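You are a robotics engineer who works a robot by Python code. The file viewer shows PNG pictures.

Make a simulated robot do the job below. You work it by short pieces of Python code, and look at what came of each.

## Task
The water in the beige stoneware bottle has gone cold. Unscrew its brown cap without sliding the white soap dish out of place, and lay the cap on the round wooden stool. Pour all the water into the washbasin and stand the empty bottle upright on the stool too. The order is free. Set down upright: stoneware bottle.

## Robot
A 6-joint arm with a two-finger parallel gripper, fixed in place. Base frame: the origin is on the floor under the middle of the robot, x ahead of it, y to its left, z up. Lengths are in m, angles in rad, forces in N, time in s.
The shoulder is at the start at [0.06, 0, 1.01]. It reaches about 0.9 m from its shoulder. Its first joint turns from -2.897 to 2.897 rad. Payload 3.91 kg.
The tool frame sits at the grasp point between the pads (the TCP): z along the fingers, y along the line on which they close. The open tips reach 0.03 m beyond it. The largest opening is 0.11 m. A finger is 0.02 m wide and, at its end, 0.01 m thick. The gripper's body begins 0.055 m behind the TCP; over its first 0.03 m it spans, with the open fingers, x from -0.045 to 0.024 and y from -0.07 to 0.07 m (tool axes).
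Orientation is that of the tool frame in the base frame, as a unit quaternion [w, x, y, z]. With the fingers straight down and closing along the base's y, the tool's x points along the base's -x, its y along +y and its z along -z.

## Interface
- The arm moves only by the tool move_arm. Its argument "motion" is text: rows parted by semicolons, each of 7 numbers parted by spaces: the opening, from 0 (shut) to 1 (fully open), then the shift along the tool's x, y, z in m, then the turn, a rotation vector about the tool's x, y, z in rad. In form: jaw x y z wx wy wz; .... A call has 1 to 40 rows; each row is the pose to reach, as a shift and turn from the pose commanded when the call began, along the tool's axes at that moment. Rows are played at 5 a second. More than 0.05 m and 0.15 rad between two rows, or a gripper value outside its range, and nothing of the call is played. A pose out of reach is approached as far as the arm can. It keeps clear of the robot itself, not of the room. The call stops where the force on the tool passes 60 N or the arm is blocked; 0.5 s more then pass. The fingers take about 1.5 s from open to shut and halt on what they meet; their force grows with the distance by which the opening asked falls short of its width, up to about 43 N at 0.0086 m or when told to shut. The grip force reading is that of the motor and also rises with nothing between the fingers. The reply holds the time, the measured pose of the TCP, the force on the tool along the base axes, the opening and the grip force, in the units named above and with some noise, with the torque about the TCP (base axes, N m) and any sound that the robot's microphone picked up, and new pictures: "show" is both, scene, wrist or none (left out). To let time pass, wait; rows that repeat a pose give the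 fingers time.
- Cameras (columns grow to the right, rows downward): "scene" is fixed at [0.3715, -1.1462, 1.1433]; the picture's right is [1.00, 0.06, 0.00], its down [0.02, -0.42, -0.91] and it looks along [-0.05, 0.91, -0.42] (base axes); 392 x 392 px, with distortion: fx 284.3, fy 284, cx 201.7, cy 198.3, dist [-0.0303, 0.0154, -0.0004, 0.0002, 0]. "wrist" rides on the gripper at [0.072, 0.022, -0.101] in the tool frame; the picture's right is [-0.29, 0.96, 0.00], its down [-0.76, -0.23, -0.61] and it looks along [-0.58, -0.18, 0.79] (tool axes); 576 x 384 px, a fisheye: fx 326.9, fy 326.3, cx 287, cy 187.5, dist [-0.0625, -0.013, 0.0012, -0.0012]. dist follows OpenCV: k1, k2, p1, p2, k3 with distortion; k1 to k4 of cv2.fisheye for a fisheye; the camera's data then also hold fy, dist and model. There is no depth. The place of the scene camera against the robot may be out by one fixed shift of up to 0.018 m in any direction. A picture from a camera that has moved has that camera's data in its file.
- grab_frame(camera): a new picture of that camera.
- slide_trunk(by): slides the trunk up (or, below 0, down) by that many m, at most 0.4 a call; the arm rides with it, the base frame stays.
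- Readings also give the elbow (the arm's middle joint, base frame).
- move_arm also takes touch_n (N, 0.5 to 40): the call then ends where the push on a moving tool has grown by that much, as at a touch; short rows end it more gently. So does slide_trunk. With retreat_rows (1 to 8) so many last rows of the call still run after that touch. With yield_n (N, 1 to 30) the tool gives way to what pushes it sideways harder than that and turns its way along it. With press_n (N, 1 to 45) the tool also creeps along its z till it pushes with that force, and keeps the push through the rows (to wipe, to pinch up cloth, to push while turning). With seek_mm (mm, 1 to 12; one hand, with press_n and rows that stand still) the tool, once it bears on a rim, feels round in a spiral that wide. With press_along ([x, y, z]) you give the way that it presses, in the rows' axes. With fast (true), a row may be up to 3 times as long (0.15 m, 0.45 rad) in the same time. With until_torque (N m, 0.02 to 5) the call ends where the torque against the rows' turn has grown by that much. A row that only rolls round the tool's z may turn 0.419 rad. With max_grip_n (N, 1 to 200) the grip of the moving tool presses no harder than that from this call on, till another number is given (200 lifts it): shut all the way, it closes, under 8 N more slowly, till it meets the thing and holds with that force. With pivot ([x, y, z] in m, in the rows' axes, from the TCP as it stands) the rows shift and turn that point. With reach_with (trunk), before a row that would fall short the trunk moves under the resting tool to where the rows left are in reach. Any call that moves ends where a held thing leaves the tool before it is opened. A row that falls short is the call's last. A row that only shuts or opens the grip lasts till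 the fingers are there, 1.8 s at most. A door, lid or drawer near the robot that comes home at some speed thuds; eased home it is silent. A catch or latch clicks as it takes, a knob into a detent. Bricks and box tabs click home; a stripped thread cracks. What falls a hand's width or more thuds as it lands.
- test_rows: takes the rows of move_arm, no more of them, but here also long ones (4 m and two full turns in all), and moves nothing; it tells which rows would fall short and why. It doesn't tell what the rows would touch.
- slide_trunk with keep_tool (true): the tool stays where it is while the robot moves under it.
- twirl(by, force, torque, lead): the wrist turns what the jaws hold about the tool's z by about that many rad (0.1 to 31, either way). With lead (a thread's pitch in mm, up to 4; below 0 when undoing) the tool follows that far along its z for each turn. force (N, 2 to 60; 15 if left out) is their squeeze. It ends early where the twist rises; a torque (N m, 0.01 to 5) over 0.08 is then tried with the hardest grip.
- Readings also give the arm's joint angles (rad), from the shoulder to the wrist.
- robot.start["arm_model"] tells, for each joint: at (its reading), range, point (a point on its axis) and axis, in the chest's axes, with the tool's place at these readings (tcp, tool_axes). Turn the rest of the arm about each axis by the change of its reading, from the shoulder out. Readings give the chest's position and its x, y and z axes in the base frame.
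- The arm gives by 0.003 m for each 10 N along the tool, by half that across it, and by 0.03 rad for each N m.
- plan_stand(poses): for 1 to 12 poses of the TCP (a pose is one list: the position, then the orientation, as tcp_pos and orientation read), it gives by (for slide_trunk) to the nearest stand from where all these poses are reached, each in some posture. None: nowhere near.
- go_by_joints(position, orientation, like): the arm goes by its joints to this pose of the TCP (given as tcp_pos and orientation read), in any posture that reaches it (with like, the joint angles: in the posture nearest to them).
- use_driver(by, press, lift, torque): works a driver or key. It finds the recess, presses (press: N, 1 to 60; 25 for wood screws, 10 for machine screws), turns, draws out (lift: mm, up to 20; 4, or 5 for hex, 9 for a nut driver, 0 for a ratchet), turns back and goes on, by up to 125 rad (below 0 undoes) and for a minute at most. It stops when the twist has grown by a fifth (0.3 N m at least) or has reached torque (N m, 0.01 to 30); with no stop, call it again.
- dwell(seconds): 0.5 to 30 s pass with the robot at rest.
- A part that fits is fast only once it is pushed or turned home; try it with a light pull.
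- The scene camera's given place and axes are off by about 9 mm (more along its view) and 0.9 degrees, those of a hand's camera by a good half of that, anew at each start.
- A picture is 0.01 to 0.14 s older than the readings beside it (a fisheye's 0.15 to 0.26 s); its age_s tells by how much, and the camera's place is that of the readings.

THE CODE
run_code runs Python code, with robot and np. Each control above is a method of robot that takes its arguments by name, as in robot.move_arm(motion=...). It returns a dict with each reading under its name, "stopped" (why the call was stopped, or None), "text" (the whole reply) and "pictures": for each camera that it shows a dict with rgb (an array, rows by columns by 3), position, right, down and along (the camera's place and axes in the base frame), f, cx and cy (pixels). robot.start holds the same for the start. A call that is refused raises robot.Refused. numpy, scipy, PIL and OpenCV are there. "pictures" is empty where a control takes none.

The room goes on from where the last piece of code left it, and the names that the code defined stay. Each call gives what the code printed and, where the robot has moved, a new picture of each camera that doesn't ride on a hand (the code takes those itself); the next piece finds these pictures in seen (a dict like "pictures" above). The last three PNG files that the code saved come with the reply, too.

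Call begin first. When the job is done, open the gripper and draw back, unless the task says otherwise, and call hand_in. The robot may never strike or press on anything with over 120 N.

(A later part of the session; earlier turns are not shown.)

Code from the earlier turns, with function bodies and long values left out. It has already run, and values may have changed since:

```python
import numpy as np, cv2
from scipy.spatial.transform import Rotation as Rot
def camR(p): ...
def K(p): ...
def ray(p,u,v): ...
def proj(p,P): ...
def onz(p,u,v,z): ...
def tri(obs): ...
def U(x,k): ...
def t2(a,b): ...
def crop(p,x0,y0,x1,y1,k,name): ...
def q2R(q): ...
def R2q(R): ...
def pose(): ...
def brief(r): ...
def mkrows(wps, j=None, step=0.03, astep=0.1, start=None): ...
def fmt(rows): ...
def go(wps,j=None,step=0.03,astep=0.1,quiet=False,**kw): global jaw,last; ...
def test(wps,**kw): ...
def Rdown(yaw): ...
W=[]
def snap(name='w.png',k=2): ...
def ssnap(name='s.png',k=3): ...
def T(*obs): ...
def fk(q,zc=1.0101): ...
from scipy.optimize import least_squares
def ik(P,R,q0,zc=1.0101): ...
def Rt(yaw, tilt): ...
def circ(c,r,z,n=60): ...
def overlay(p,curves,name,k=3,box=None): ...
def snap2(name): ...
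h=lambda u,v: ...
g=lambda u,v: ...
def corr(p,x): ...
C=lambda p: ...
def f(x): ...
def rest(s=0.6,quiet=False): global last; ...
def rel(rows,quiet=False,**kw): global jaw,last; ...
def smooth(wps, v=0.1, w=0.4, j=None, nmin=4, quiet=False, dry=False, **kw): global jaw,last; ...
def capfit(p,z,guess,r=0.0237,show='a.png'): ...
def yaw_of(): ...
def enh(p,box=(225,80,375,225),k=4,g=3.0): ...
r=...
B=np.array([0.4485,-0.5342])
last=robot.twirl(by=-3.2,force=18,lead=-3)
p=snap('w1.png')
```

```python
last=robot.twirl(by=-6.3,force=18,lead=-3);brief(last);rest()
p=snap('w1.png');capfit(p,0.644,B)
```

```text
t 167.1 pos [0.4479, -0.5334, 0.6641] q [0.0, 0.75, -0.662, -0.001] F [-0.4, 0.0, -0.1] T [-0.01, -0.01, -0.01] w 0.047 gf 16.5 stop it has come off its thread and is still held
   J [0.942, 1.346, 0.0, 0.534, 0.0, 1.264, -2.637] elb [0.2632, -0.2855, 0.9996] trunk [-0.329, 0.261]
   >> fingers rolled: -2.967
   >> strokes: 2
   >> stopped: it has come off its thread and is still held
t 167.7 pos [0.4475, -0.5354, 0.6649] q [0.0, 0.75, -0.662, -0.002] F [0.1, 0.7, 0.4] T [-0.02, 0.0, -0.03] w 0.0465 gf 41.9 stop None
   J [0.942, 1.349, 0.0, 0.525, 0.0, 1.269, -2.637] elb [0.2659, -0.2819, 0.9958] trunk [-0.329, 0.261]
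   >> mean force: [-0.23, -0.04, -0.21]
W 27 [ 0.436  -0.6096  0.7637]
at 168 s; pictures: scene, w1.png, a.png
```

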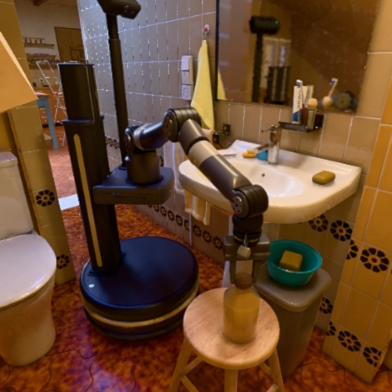

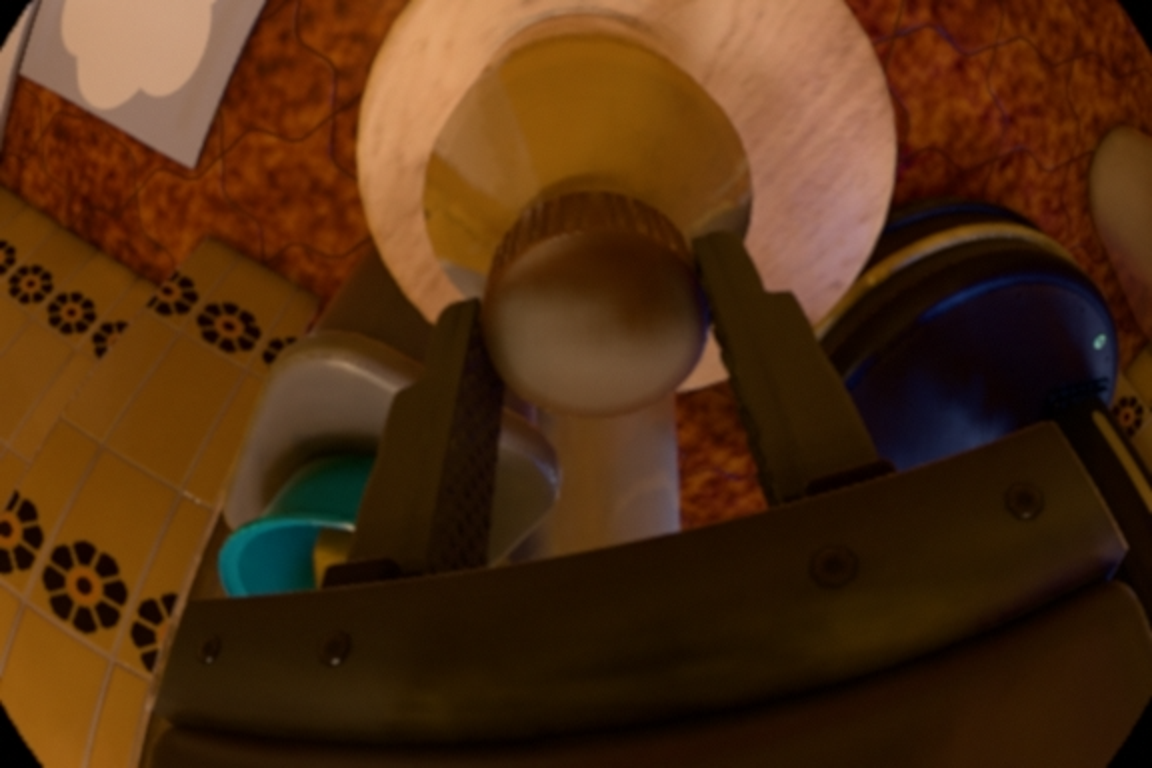

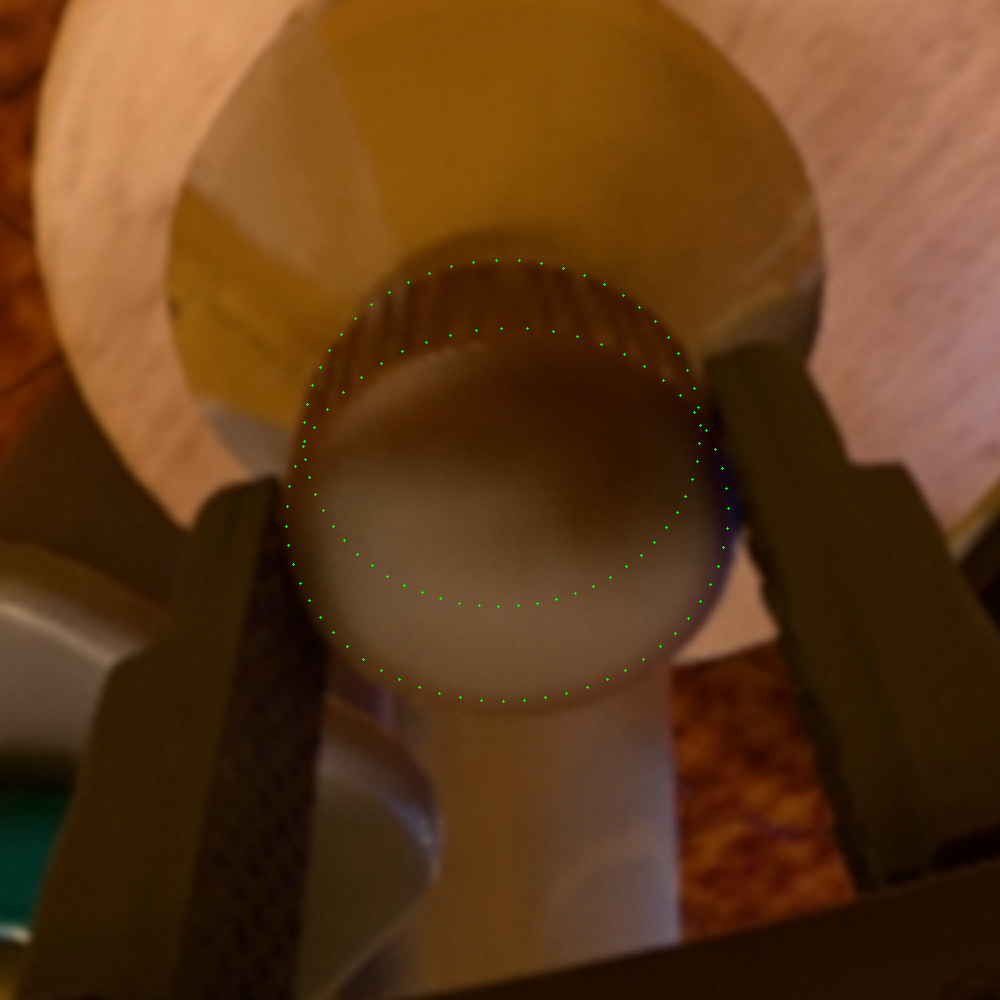

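```python
jaw=0.0
rel([[0,0,0,-0.003*i,0,0,0] for i in range(1,16)],touch_n=4,max_grip_n=25);rest()
pts=[(W[27],[(405,5),(365,95),(358,160),(385,260),(430,320),(845,5),(888,100),(895,170),(870,265),(825,335),(700,388)]),(W[25],[(245,40),(262,140),(310,210),(380,265),(825,30),(812,120),(775,190)]),(W[24],[(390,20),(385,100),(412,195),(935,20),(946,100),(925,195),(870,272)])]
def f(x):
    return [np.linalg.norm(onz(C(p),*h(u,v),0.438)[:2]-x[:2])-x[2] for p,l in pts for u,v in l]
s_=least_squares(f,[0.43,-0.5,0.15]);print(s_.x,np.round(s_.fun,4));stool=s_.x.copy()
from matplotlib.path import Path
```

```text
t 171.2 pos [0.4477, -0.5353, 0.7099] q [0.0, 0.75, -0.662, -0.002] F [0.1, 0.0, -0.4] T [0.0, -0.01, 0.03] w 0.0467 gf 26.2 stop None
   J [0.944, 1.285, 0.0, 0.522, 0.0, 1.339, -2.639] elb [0.261, -0.2743, 1.0214] trunk [-0.329, 0.261]
   >> joints allow a turn about the tool's z of: [5.585, -0.349]
t 171.8 pos [0.4475, -0.5354, 0.7097] q [0.0, 0.75, -0.662, -0.002] F [-0.2, -0.5, -0.1] T [-0.01, 0.01, -0.01] w 0.0467 gf 26.6 stop None
   J [0.944, 1.285, 0.0, 0.522, 0.0, 1.339, -2.639] elb [0.261, -0.2743, 1.0214] trunk [-0.329, 0.261]
   >> mean force: [-0.18, 0.19, -0.23]
[ 0.4243 -0.4931  0.1514] [-0.0013 -0.0029 -0.0026 -0.0023 -0.002  -0.0029 -0.0036 -0.0015  0.0025
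  0.01   -0.0005 -0.003   0.001   0.0016  0.0035 -0.0011  0.0021  0.0047
 -0.0007  0.0002  0.0026 -0.0049 -0.0033  0.0005  0.0037]
Traceback (most recent call last):
  File "code32", line 8, in <module>
    from matplotlib.path import Path
ModuleNotFoundError: No module named 'matplotlib'
at 172 s; pictures: scene
```

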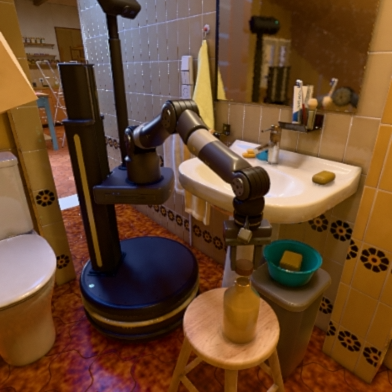

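```python
BAS=np.array([(0.46,0.30),(0.336,0.176),(0.2675,0.105),(0.225,0.03),(0.21,-0.06),(0.245,-0.15),(0.29,-0.21),(0.335,-0.255),(0.39,-0.305),(0.4686,-0.362),(0.52,-0.385),(0.58,-0.395),(0.64,-0.392),(0.717,-0.351),(0.777,-0.292),(0.93,-0.15)],np.float32)
def dbasin(P):
    d=-cv2.pointPolygonTest(BAS.reshape(-1,1,2),(float(P[0]),float(P[1])),True);d=max(d,0)
    dz=max(P[2]-0.79,0.64-P[2],0);return np.hypot(d,dz)
def clear(q,zc):
    P,R,pts=fk(q,zc);out=[]
    for a,b in ((pts[1],pts[3]),(pts[3],pts[5]),(pts[5],P-0.055*R[:,2])):
        out.append(min(dbasin(a+(b-a)*t) for t in np.linspace(0,1,15)))
    out.append(dbasin(P+R@np.array([0.08,0.022,-0.11])))
    return np.round(out,3)
zc=last['chest position'][2];q=np.array(last['joint angles'])
CP=np.array([0.328,-0.468])
for z in (0.72,0.6,0.5,0.47):
    q,e=ik(np.array([*CP,z]),Rdown(-0.5),q,zc);print(z,q,round(e,4),clear(q,zc))
def Rside(phi,roll=0.):
    z=np.array([np.cos(phi),np.sin(phi),0]);x=np.array([0,0,1.]);y=np.cross(z,x)
    return np.stack([x,y,z],1)@Rot.from_euler('z',roll).as_matrix()
for zc_ in (0.89,0.8,0.72):
  for phi in (0.3,0,-0.3,-0.6):
    for sg in (1,-1):
        q,e=ik(np.array([*B,0.54]),Rside(phi),[1.1,1.2,0,1.0,sg*1.5,sg*1.2,0],zc_);print(zc_,phi,q,round(e,4),clear(q,zc_))
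```

```text
0.72 [ 1.0521  0.9243  0.      1.2152 -0.0002  1.0021 -0.552 ] 0.0 [0.185 0.216 0.168 0.165]
0.6 [ 1.0521  1.1562  0.      1.1923 -0.0002  0.7931 -0.552 ] 0.0 [0.178 0.164 0.168 0.16 ]
0.5 [ 1.0522  1.383   0.      1.0804 -0.0002  0.6782 -0.552 ] 0.0 [0.163 0.142 0.168 0.163]
0.47 [ 1.0522  1.4561  0.      1.0291 -0.0002  0.6564 -0.552 ] 0.0 [0.157 0.137 0.168 0.171]
0.89 0.3 [1.2586 2.0595 0.     0.0389 1.5743 1.5322 1.0432] 0.015 [0.13  0.167 0.214 0.246]
0.89 0.3 [ 1.2585  2.0595  0.      0.0391 -1.5673 -1.532  -2.0987] 0.015 [0.13  0.167 0.214 0.246]
0.89 0 [1.2413 1.8914 0.     0.4884 1.8132 1.3456 0.7343] 0.0 [0.136 0.17  0.213 0.235]
0.89 0 [ 1.2412  1.8912  0.      0.4888 -1.3282 -1.3454 -2.4076] 0.0 [0.136 0.17  0.213 0.235]
0.89 -0.3 [1.186  1.7839 0.     0.8097 2.1795 1.2351 0.4416] 0.0 [0.136 0.162 0.199 0.208]
0.89 -0.3 [ 1.1858  1.7838  0.      0.81   -0.9619 -1.2349 -2.7002] 0.0 [0.136 0.162 0.199 0.208]
0.89 -0.6 [1.0898 1.7374 0.     0.9873 2.6137 1.2054 0.2054] 0.0 [0.125 0.129 0.183 0.177]
0.89 -0.6 [ 1.0896  1.7372  0.      0.9873 -0.5277 -1.2051 -2.9363] 0.0 [0.125 0.129 0.183 0.177]
0.8 0.3 [1.2588 1.7892 0.     0.3662 1.5773 1.5608 0.9862] 0.0 [0.124 0.178 0.225 0.256]
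0.8 0.3 [ 1.2587  1.789   0.      0.3667 -1.5643 -1.5606 -2.1558] 0.0 [0.124 0.178 0.225 0.256]
0.8 0 [1.2413 1.6214 0.     0.7962 1.8215 1.3548 0.6966] 0.0 [0.123 0.176 0.213 0.235]
0.8 0 [ 1.2411  1.6213  0.      0.7965 -1.3199 -1.3546 -2.4453] 0.0 [0.123 0.175 0.213 0.235]
0.8 -0.3 [1.186  1.536  0.     1.0597 2.1801 1.2362 0.4398] 0.0 [0.118 0.162 0.199 0.208]
0.8 -0.3 [ 1.1858  1.5359  0.      1.0599 -0.9613 -1.236  -2.702 ] 0.0 [0.118 0.162 0.199 0.208]
0.8 -0.6 [1.0897 1.4933 0.     1.2208 2.6117 1.1963 0.2111] 0.0 [0.104 0.128 0.183 0.177]
0.8 -0.6 [ 1.0895  1.4932  0.      1.2208 -0.5297 -1.196  -2.9306] 0.0 [0.104 0.128 0.183 0.177]
0.72 0.3 [1.2587 1.5631 0.     0.6013 1.5774 1.5609 0.9772] 0.0 [0.124 0.179 0.225 0.256]
0.72 0.3 [ 1.2586  1.563   0.      0.6017 -1.5642 -1.5606 -2.1648] 0.0 [0.124 0.179 0.225 0.256]
0.72 0 [1.2413 1.4205 0.     0.9612 1.8137 1.346  0.7324] 0.0 [0.122 0.171 0.213 0.235]
0.72 0 [ 1.2411  1.4204  0.      0.9615 -1.3277 -1.3458 -2.4095] 0.0 [0.122 0.171 0.213 0.235]
0.72 -0.3 [1.186  1.3347 0.     1.208  2.1642 1.2062 0.4863] 0.0 [0.115 0.155 0.199 0.208]
0.72 -0.3 [ 1.1858  1.3346  0.      1.2081 -0.9773 -1.206  -2.6554] 0.0 [0.115 0.155 0.199 0.208]
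0.72 -0.6 [1.0897 1.2875 0.     1.3647 2.5983 1.1431 0.2455] 0.0 [0.095 0.122 0.183 0.177]
0.72 -0.6 [ 1.0895  1.2874  0.      1.3647 -0.5431 -1.1428 -2.8962] 0.0 [0.095 0.122 0.183 0.177]
at 172 s; pictures: none, as the robot has not moved
```

```python
smooth([((0.43,-0.53,0.73),Rdown(0.6)),((0.39,-0.50,0.74),Rdown(-0.5))],w=0.7,quiet=True);rest(quiet=True);snap('w1.png')
smooth([((CP[0],CP[1],0.70),Rdown(-0.5))],quiet=True);rest();snap('w2.png')
smooth([((CP[0],CP[1],0.60),Rdown(-0.5))],v=0.05,quiet=True,touch_n=4);rest();ssnap()
```

```text
Traceback (most recent call last):
  File "code34", line 2, in <module>
    smooth([((0.43,-0.53,0.73),Rdown(0.6)),((0.39,-0.50,0.74),Rdown(-0.5))],w=0.7,quiet=True);rest(quiet=True);snap('w1.png')
    ~~~~~~^^^^^^^^^^^^^^^^^^^^^^^^^^^^^^^^^^^^^^^^^^^^^^^^^^^^^^^^^^^^^^^^^^^^^^^^^^^^^^^^^^^
  File "code19", line 15, in smooth
    return rel(rows,quiet=quiet,**kw)
  File "code17", line 4, in rel
    last=robot.move_arm(motion=fmt(rows),**kw);jaw=rows[-1][0]
Refused: row 5 steps farther than a row can; nothing moved
at 172 s; pictures: scene
```

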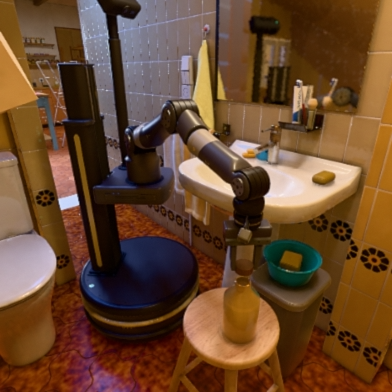

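```python
smooth([((0.43,-0.53,0.73),Rdown(0.6)),((0.39,-0.50,0.74),Rdown(-0.5))],w=0.42,quiet=True);rest(quiet=True);snap('w1.png')
smooth([((CP[0],CP[1],0.70),Rdown(-0.5))],quiet=True);rest();snap('w2.png')
smooth([((CP[0],CP[1],0.60),Rdown(-0.5))],v=0.05,quiet=True,touch_n=4);rest();ssnap();
```

```text
W 28 [ 0.3369 -0.4455  0.8399]
t 179.9 pos [0.3265, -0.4662, 0.6982] q [0.005, 0.247, 0.969, 0.0] F [0.1, 0.0, -0.8] T [0.0, -0.01, 0.0] w 0.0467 gf 26.5 stop None
   J [1.054, 0.958, 0.0, 1.232, 0.009, 0.946, -0.56] elb [0.1981, -0.2409, 1.123] trunk [-0.329, 0.261]
   >> mean force: [0.3, 0.13, -0.06]
W 29 [ 0.2745 -0.4145  0.7984]
t 185.0 pos [0.3272, -0.469, 0.6019] q [-0.001, 0.247, 0.969, 0.0] F [0.3, 0.3, 0.0] T [0.02, 0.01, -0.02] w 0.0467 gf 26.8 stop None
   J [1.051, 1.154, 0.0, 1.192, -0.002, 0.796, -0.552] elb [0.2167, -0.2789, 1.0661] trunk [-0.329, 0.261]
   >> mean force: [-0.18, -0.23, -0.31]
at 185 s; pictures: scene, w1.png, w2.png, s.png
```

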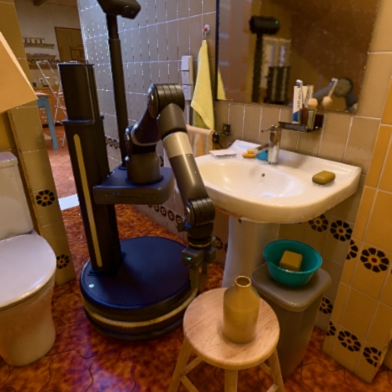

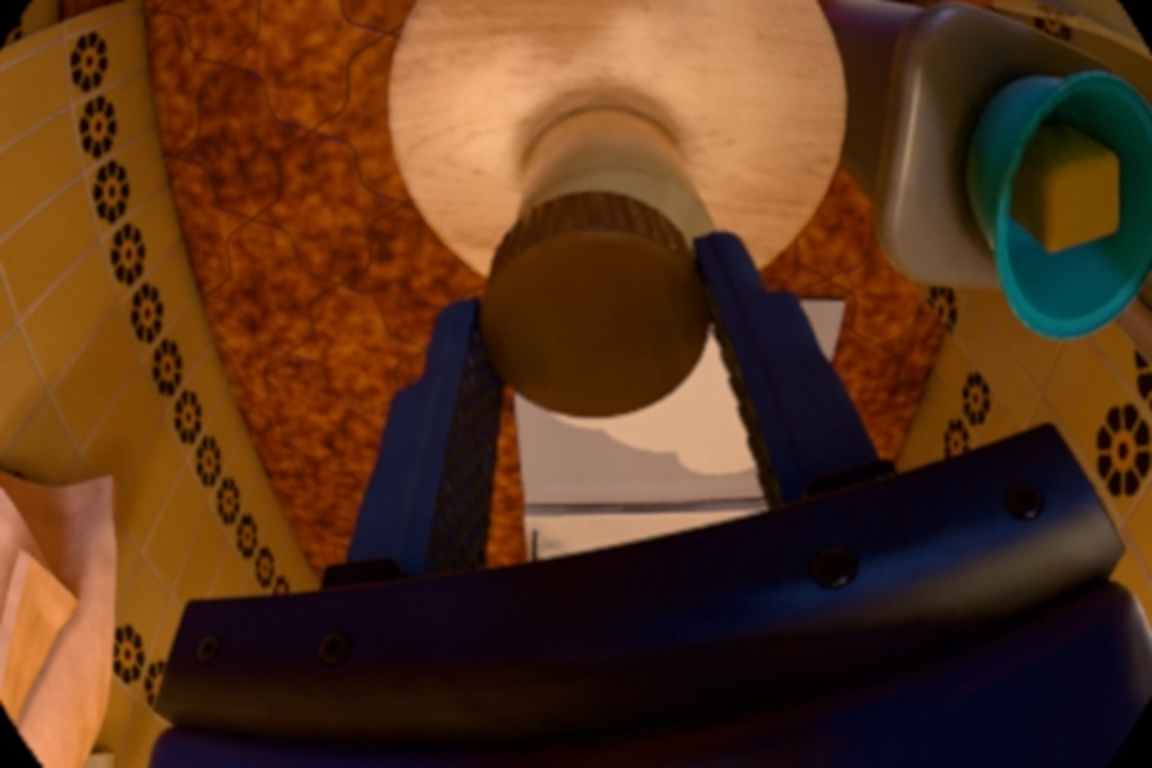

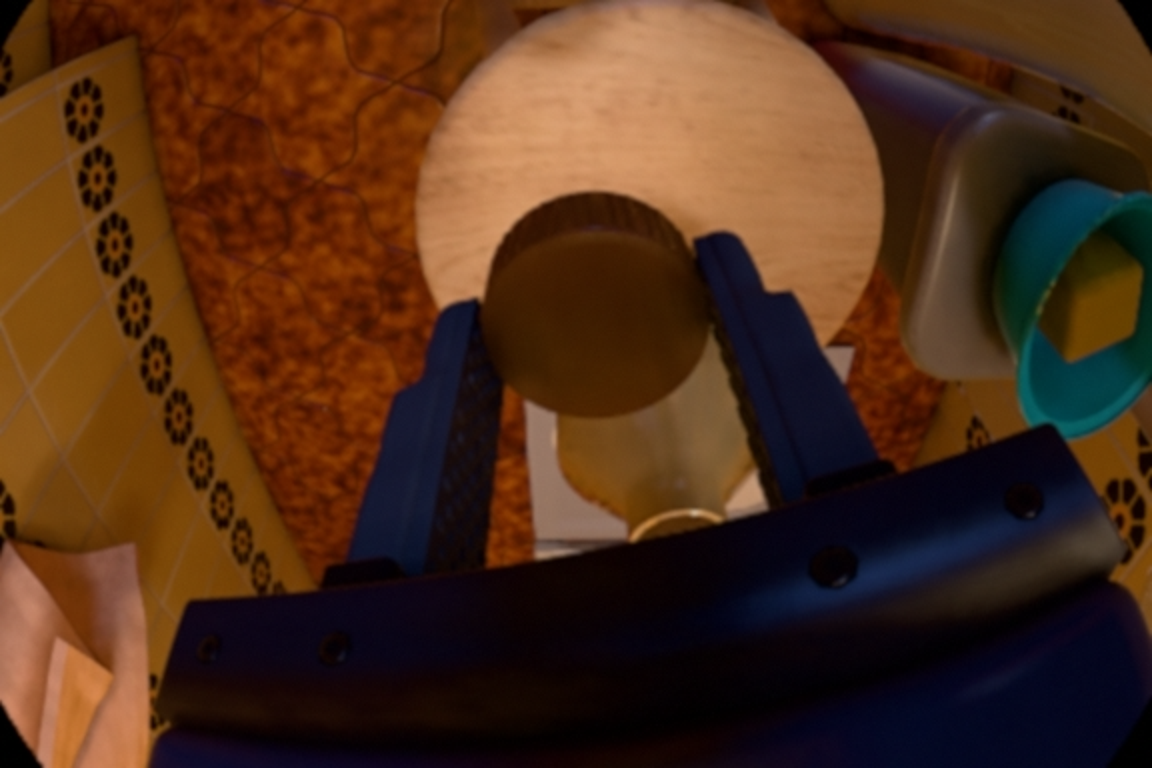

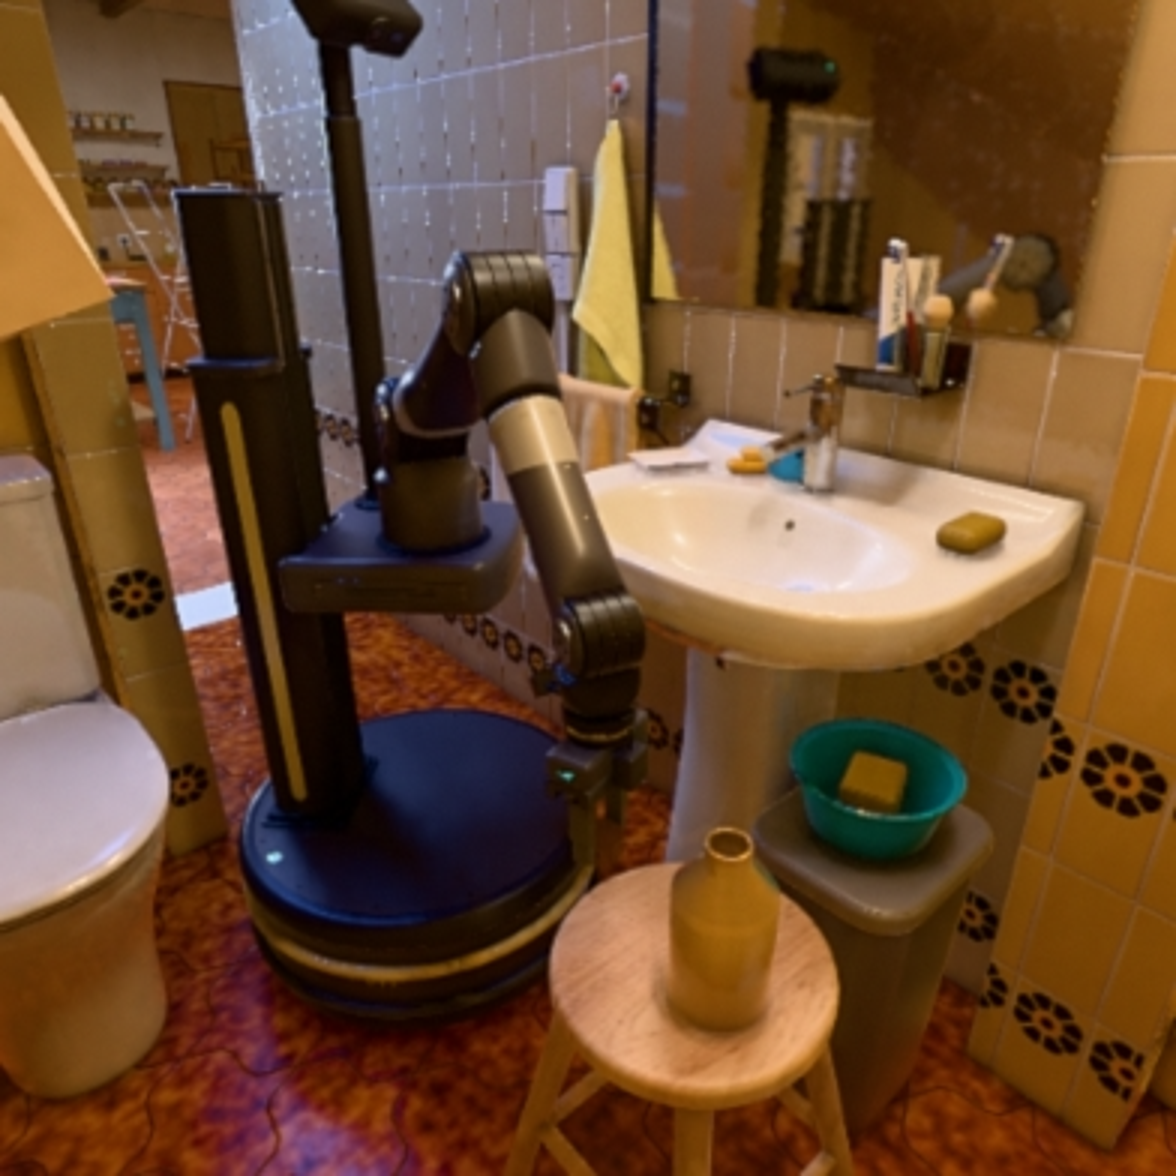

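```python
smooth([((CP[0],CP[1],0.50),Rdown(-0.5))],v=0.03,touch_n=3);rest();ssnap();snap('w1.png')
```

```text
t 190.1 pos [0.3296, -0.4683, 0.4997] q [-0.001, 0.252, 0.968, -0.001] F [-1.6, 0.2, 0.0] T [0.02, 0.01, 0.0] w 0.0467 gf 27.2 stop None
   J [1.049, 1.388, 0.0, 1.077, -0.002, 0.679, -0.539] elb [0.2351, -0.3059, 0.9855] trunk [-0.329, 0.261]
   >> joints allow a turn about the tool's z of: [3.491, -2.443]
t 190.7 pos [0.3295, -0.4681, 0.4997] q [-0.001, 0.252, 0.968, -0.001] F [-0.4, 0.6, -0.1] T [0.0, -0.01, -0.01] w 0.0467 gf 26.7 stop None
   J [1.049, 1.388, 0.0, 1.077, -0.002, 0.679, -0.539] elb [0.2351, -0.3059, 0.9855] trunk [-0.329, 0.261]
   >> mean force: [-0.37, -0.04, -0.05]
W 30 [ 0.2767 -0.414   0.6001]
at 191 s; pictures: scene, s.png, w1.png
```

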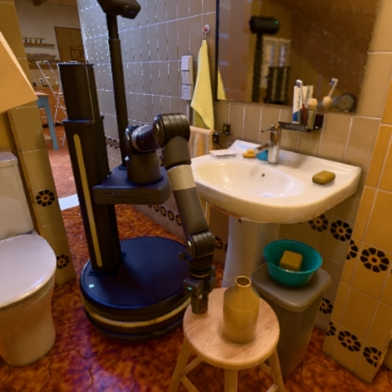

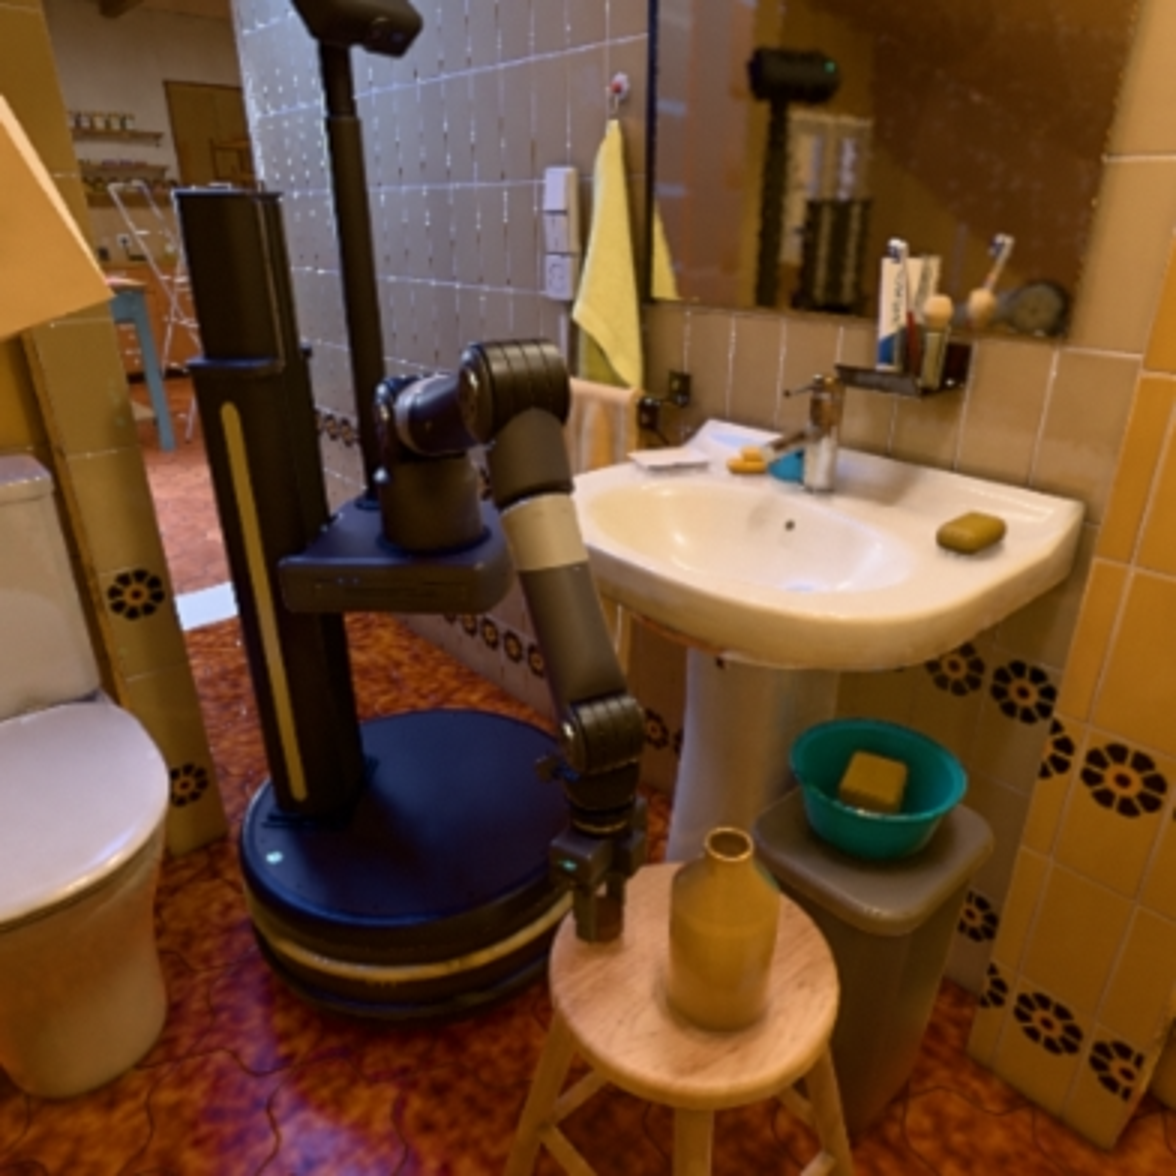

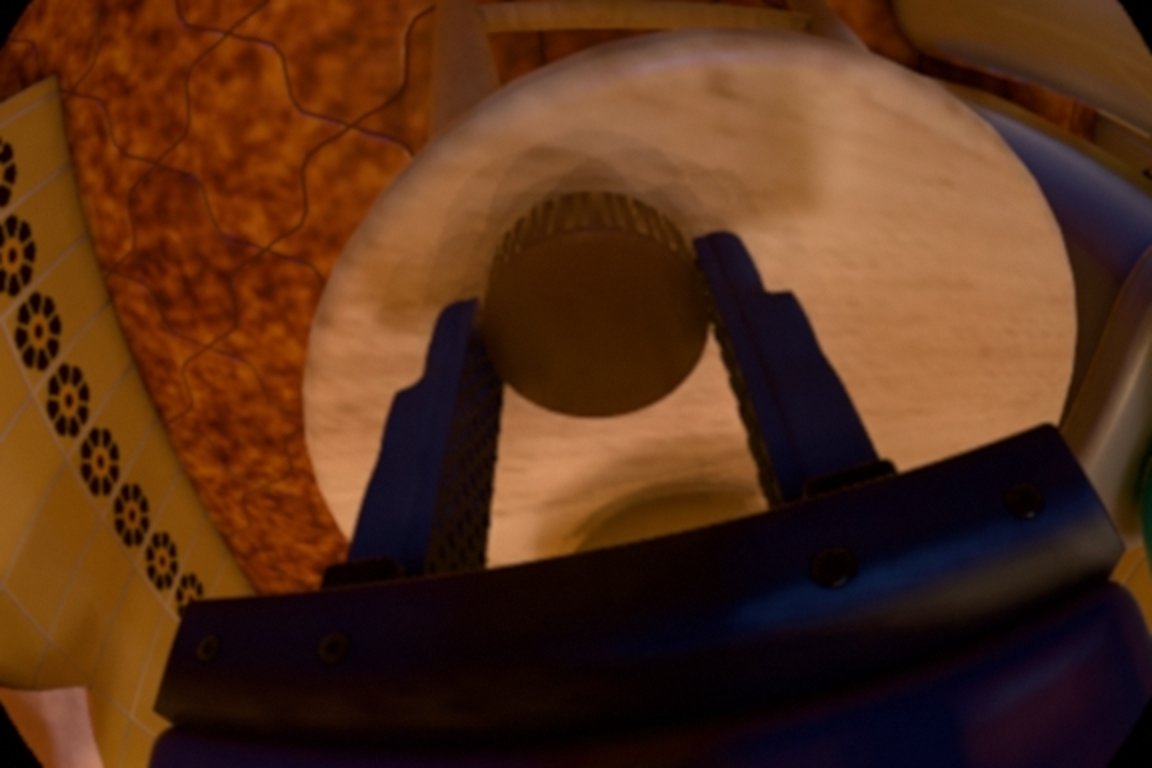

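```python
CP=np.array([0.336,-0.471])
go([((CP[0],CP[1],0.492),Rdown(-0.5)),((CP[0],CP[1],0.455),Rdown(-0.5))],step=0.002,touch_n=3);rest()
snap('w1.png');
```

```text
t 193.4 pos [0.3359, -0.471, 0.4869] q [-0.001, 0.247, 0.969, 0.0] F [-1.3, 0.3, 0.9] T [-0.01, -0.01, -0.02] w 0.0467 gf 26.4 stop stopped in row 11: the force on the tool changed by as much as was asked; the commanded pose now lies on the row's line, as far along as the tool got
   J [1.04, 1.428, 0.0, 1.026, -0.002, 0.689, -0.541] elb [0.2414, -0.3099, 0.9716] trunk [-0.329, 0.261]
   >> joints allow a turn about the tool's z of: [3.491, -2.443]
   >> stopped in row 11: the force on the tool changed by as much as was asked; the commanded pose now lies on the row's line, as far along as the tool got
t 194.0 pos [0.3359, -0.4711, 0.487] q [-0.001, 0.247, 0.969, 0.0] F [-0.1, 0.7, -0.2] T [-0.01, 0.02, 0.0] w 0.0467 gf 26.7 stop None
   J [1.04, 1.428, 0.0, 1.026, -0.002, 0.689, -0.541] elb [0.2414, -0.3099, 0.9716] trunk [-0.329, 0.261]
   >> mean force: [0.05, -0.04, -0.12]
W 31 [ 0.2837 -0.4176  0.5876]
at 194 s; pictures: scene, w1.png
```

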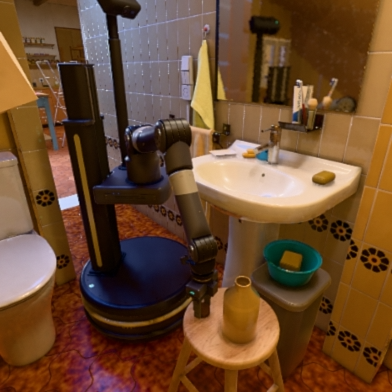

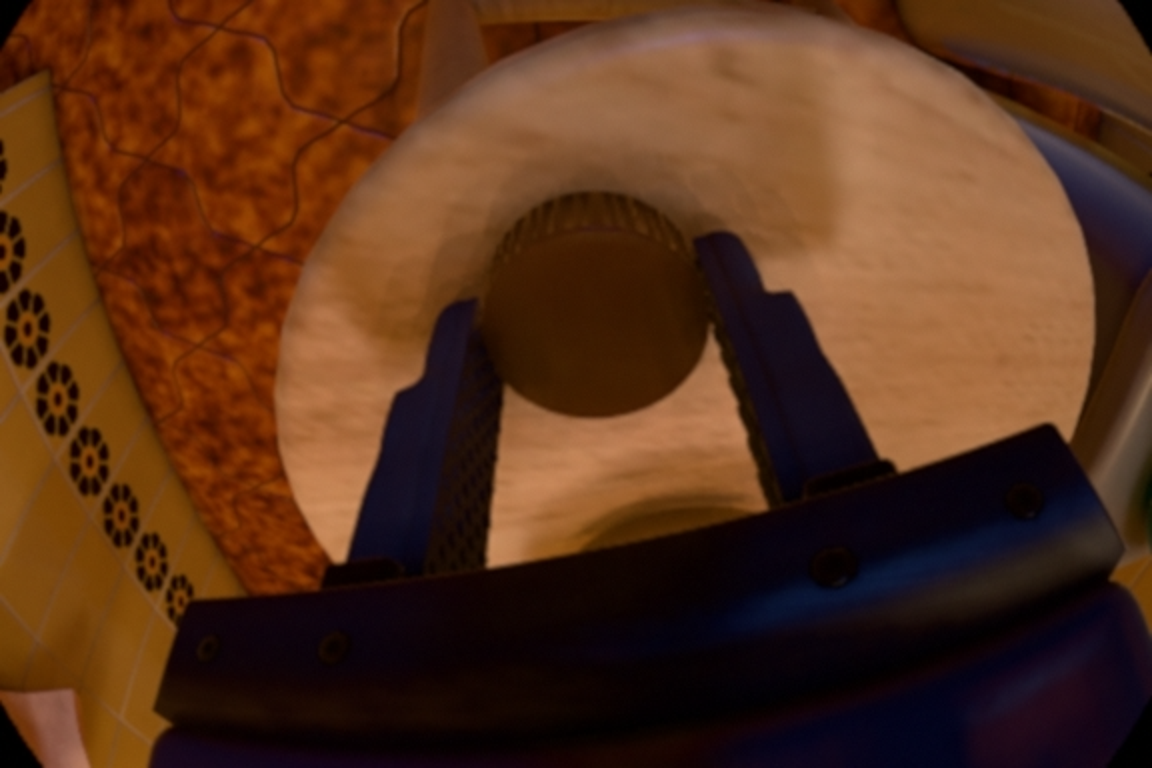

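```python
import re
def meanF(r):
    return np.array(r['mean force']) if 'mean force' in r else None
for k in range(16):
    rel([[0,0,0,0.001,0,0,0]],quiet=True);r=rest(0.5,quiet=True);F=meanF(r)
    print(r['tcp_pos'],F,r['torque'])
    if F[2]>1.8: break
```

```text
[0.3354, -0.4711, 0.4868] [-0.5   0.67  2.45] [0.0, 0.0, -0.02]
at 195 s; pictures: scene
```

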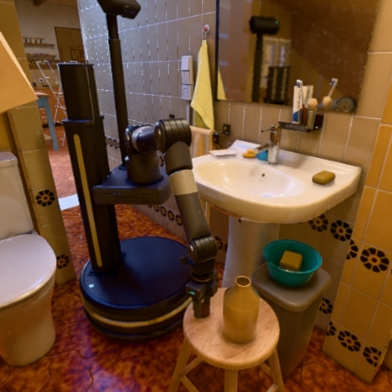

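```python
rel([[0.62,0,0,0,0,0,0]]*2,quiet=True,max_grip_n=200);rest(quiet=True)
smooth([((CP[0]-0.004,CP[1]+0.002,0.56),Rdown(-0.5))],v=0.05,quiet=True);rest(quiet=True);snap('w1.png')
smooth([((CP[0],CP[1],0.73),Rdown(-0.5))],v=0.08,quiet=True);rest(quiet=True)
smooth([((0.42,-0.52,0.73),Rdown(-0.5))],v=0.08,j=1.0,quiet=True);rest();snap('w2.png')
smooth([((0.42,-0.56,0.72),Rdown(1.0))],w=0.42,quiet=True);rest();snap('w3.png');
```

```text
W 32 [ 0.2813 -0.4164  0.6623]
t 204.5 pos [0.421, -0.5175, 0.7311] q [-0.002, 0.247, 0.969, 0.001] F [-1.0, -0.7, 0.5] T [-0.01, -0.02, 0.01] w 0.1098 gf 0.0 stop None
   J [0.962, 1.147, 0.0, 0.73, 0.0, 1.269, -0.464] elb [0.2434, -0.2633, 1.0666] trunk [-0.329, 0.261]
   >> mean force: [0.04, -0.14, -0.11]
W 33 [ 0.3692 -0.4647  0.8312]
t 208.9 pos [0.4199, -0.5611, 0.7187] q [0.0, -0.482, 0.876, 0.0] F [-0.6, -0.6, -0.1] T [0.01, 0.01, -0.02] w 0.1098 gf 0.1 stop None
   J [1.0, 1.29, 0.0, 0.475, 0.0, 1.375, -2.004] elb [0.2421, -0.2876, 1.0166] trunk [-0.329, 0.261]
   >> mean force: [0.03, 0.24, 0.22]
W 34 [ 0.3626 -0.6108  0.8205]
at 209 s; pictures: scene, w1.png, w2.png, w3.png
```

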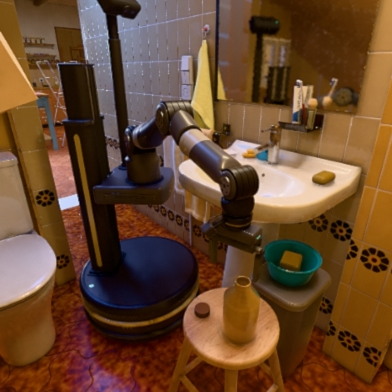

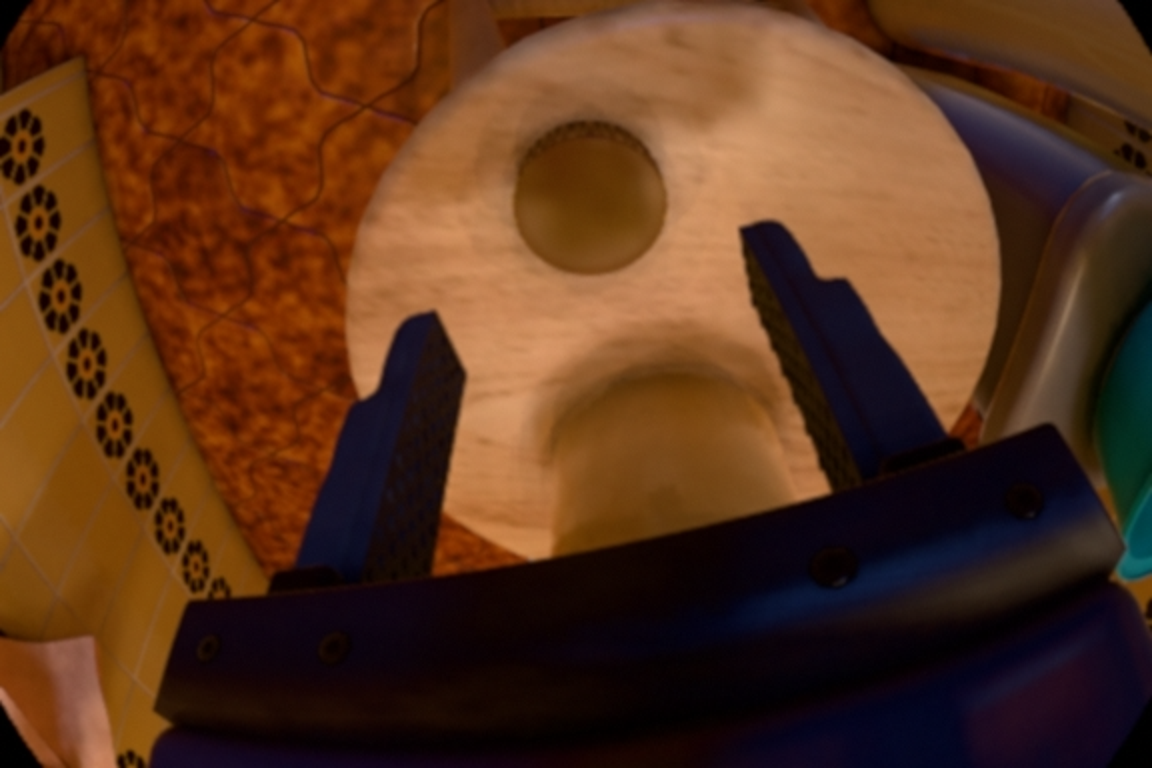

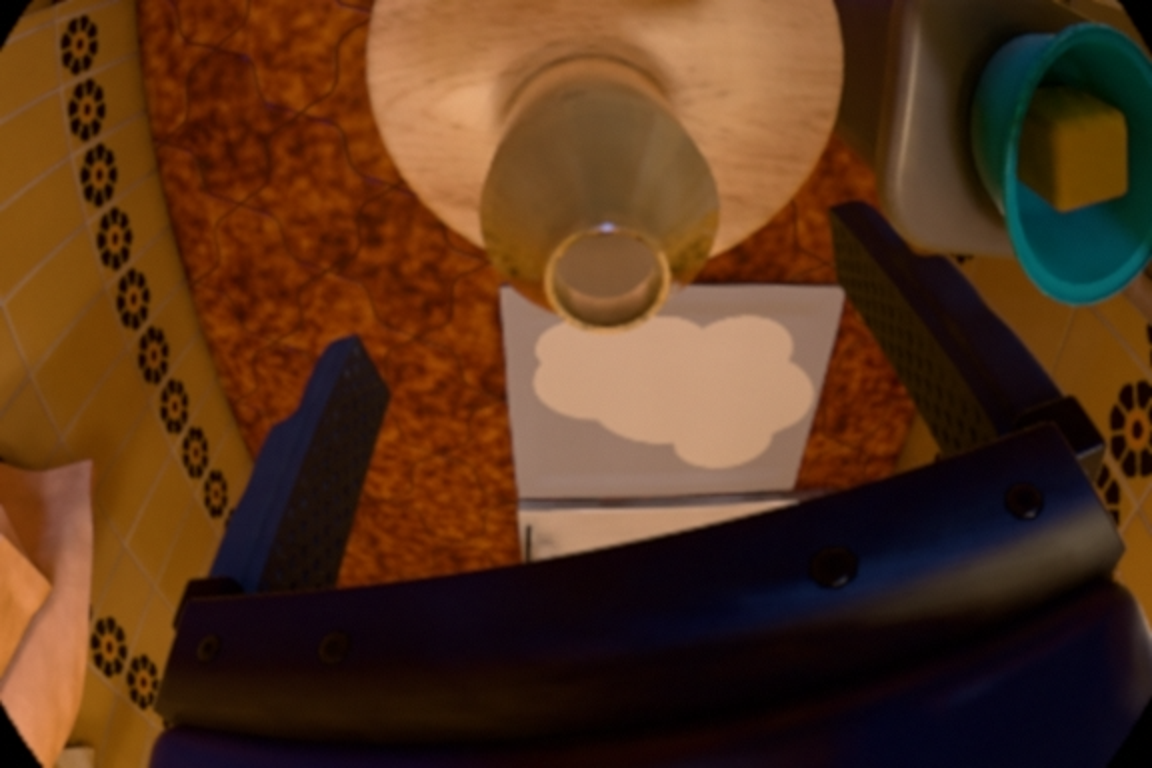

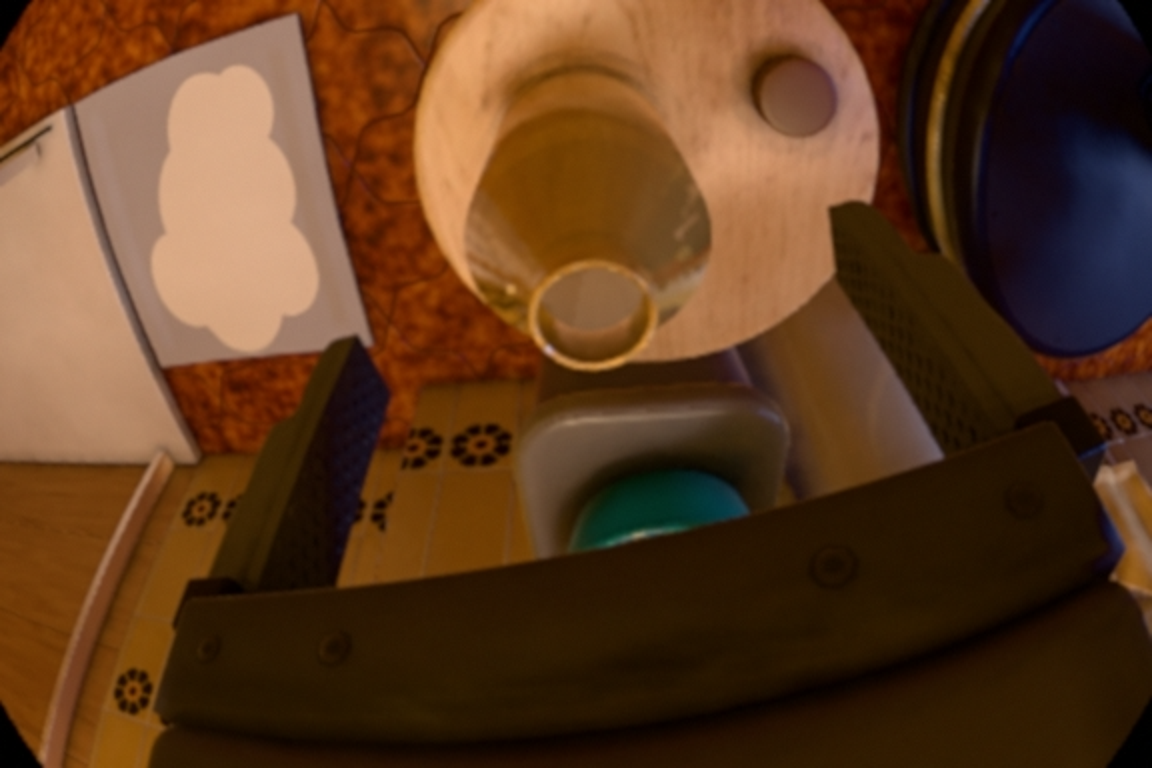

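```python
m,e=T((C(W[33]),607,277),(C(W[34]),593,315));print(m,e)
print([onz(C(W[i]),*h(u,v),0.638) for i,u,v in ((33,607,277),(34,593,315))])
cur=[circ(m,0.021,m[2]),circ(m,0.049,0.585),circ(m,0.049,0.46)]
overlay(C(W[33]),cur,'a.png',5,(220,10,380,180));overlay(C(W[34]),cur,'b.png',5,(220,20,380,200))
n_=np.array([0.70,0.714]);t_=np.array([0.714,-0.70])
for nm,P in dict(drain=(0.478,-0.113),spout=(0.529,-0.038),lever=(0.55,-0.016),over=(0.565,-0.013)).items():print(nm,n_@P,t_@P)
inn=[(655,20),(660,80),(635,160),(580,220),(500,270),(400,315),(300,330),(220,315),(170,270),(150,200),(175,120),(230,50)]
bw=[onz(C(W[0]),*h(u,v),0.785)[:2] for u,v in inn]
inn7=[(480,232),(430,265),(398,330),(405,400),(450,470),(520,525)]
bw+=[onz(C(W[7]),*h(u,v),0.785)[:2] for u,v in inn7]
print(np.array([[*b,n_@b,t_@b] for b in bw]))
```

```text
[ 0.4479 -0.5338  0.634 ] [0.0004, 0.0004]
[array([ 0.4467, -0.5325,  0.638 ]), array([ 0.4457, -0.5356,  0.638 ])]
drain 0.253918 0.420392
spout 0.34316800000000003 0.404306
lever 0.373576 0.4039
over 0.38621799999999995 0.41250999999999993
[[ 0.308   0.0558  0.2554  0.1809]
 [ 0.3485  0.0783  0.2999  0.194 ]
 [ 0.4133  0.0884  0.3524  0.2332]
 [ 0.4752  0.0706  0.3831  0.2899]
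 [ 0.5402  0.0287  0.3986  0.3656]
 [ 0.6129 -0.0375  0.4023  0.4638]
 [ 0.6637 -0.1239  0.3761  0.5606]
 [ 0.6785 -0.2092  0.3256  0.6309]
 [ 0.6481 -0.2715  0.2598  0.6528]
 [ 0.5814 -0.3027  0.1909  0.627 ]
 [ 0.499  -0.2858  0.1452  0.5563]
 [ 0.428  -0.2444  0.1251  0.4767]
 [ 0.3506  0.0664  0.2928  0.2038]
 [ 0.3166  0.0411  0.251   0.1973]
 [ 0.2903 -0.0121  0.1946  0.2158]
 [ 0.2899 -0.0767  0.1482  0.2607]
 [ 0.3213 -0.1507  0.1173  0.3349]
 [ 0.3811 -0.2178  0.1113  0.4246]]
at 209 s; pictures: a.png, b.png
```

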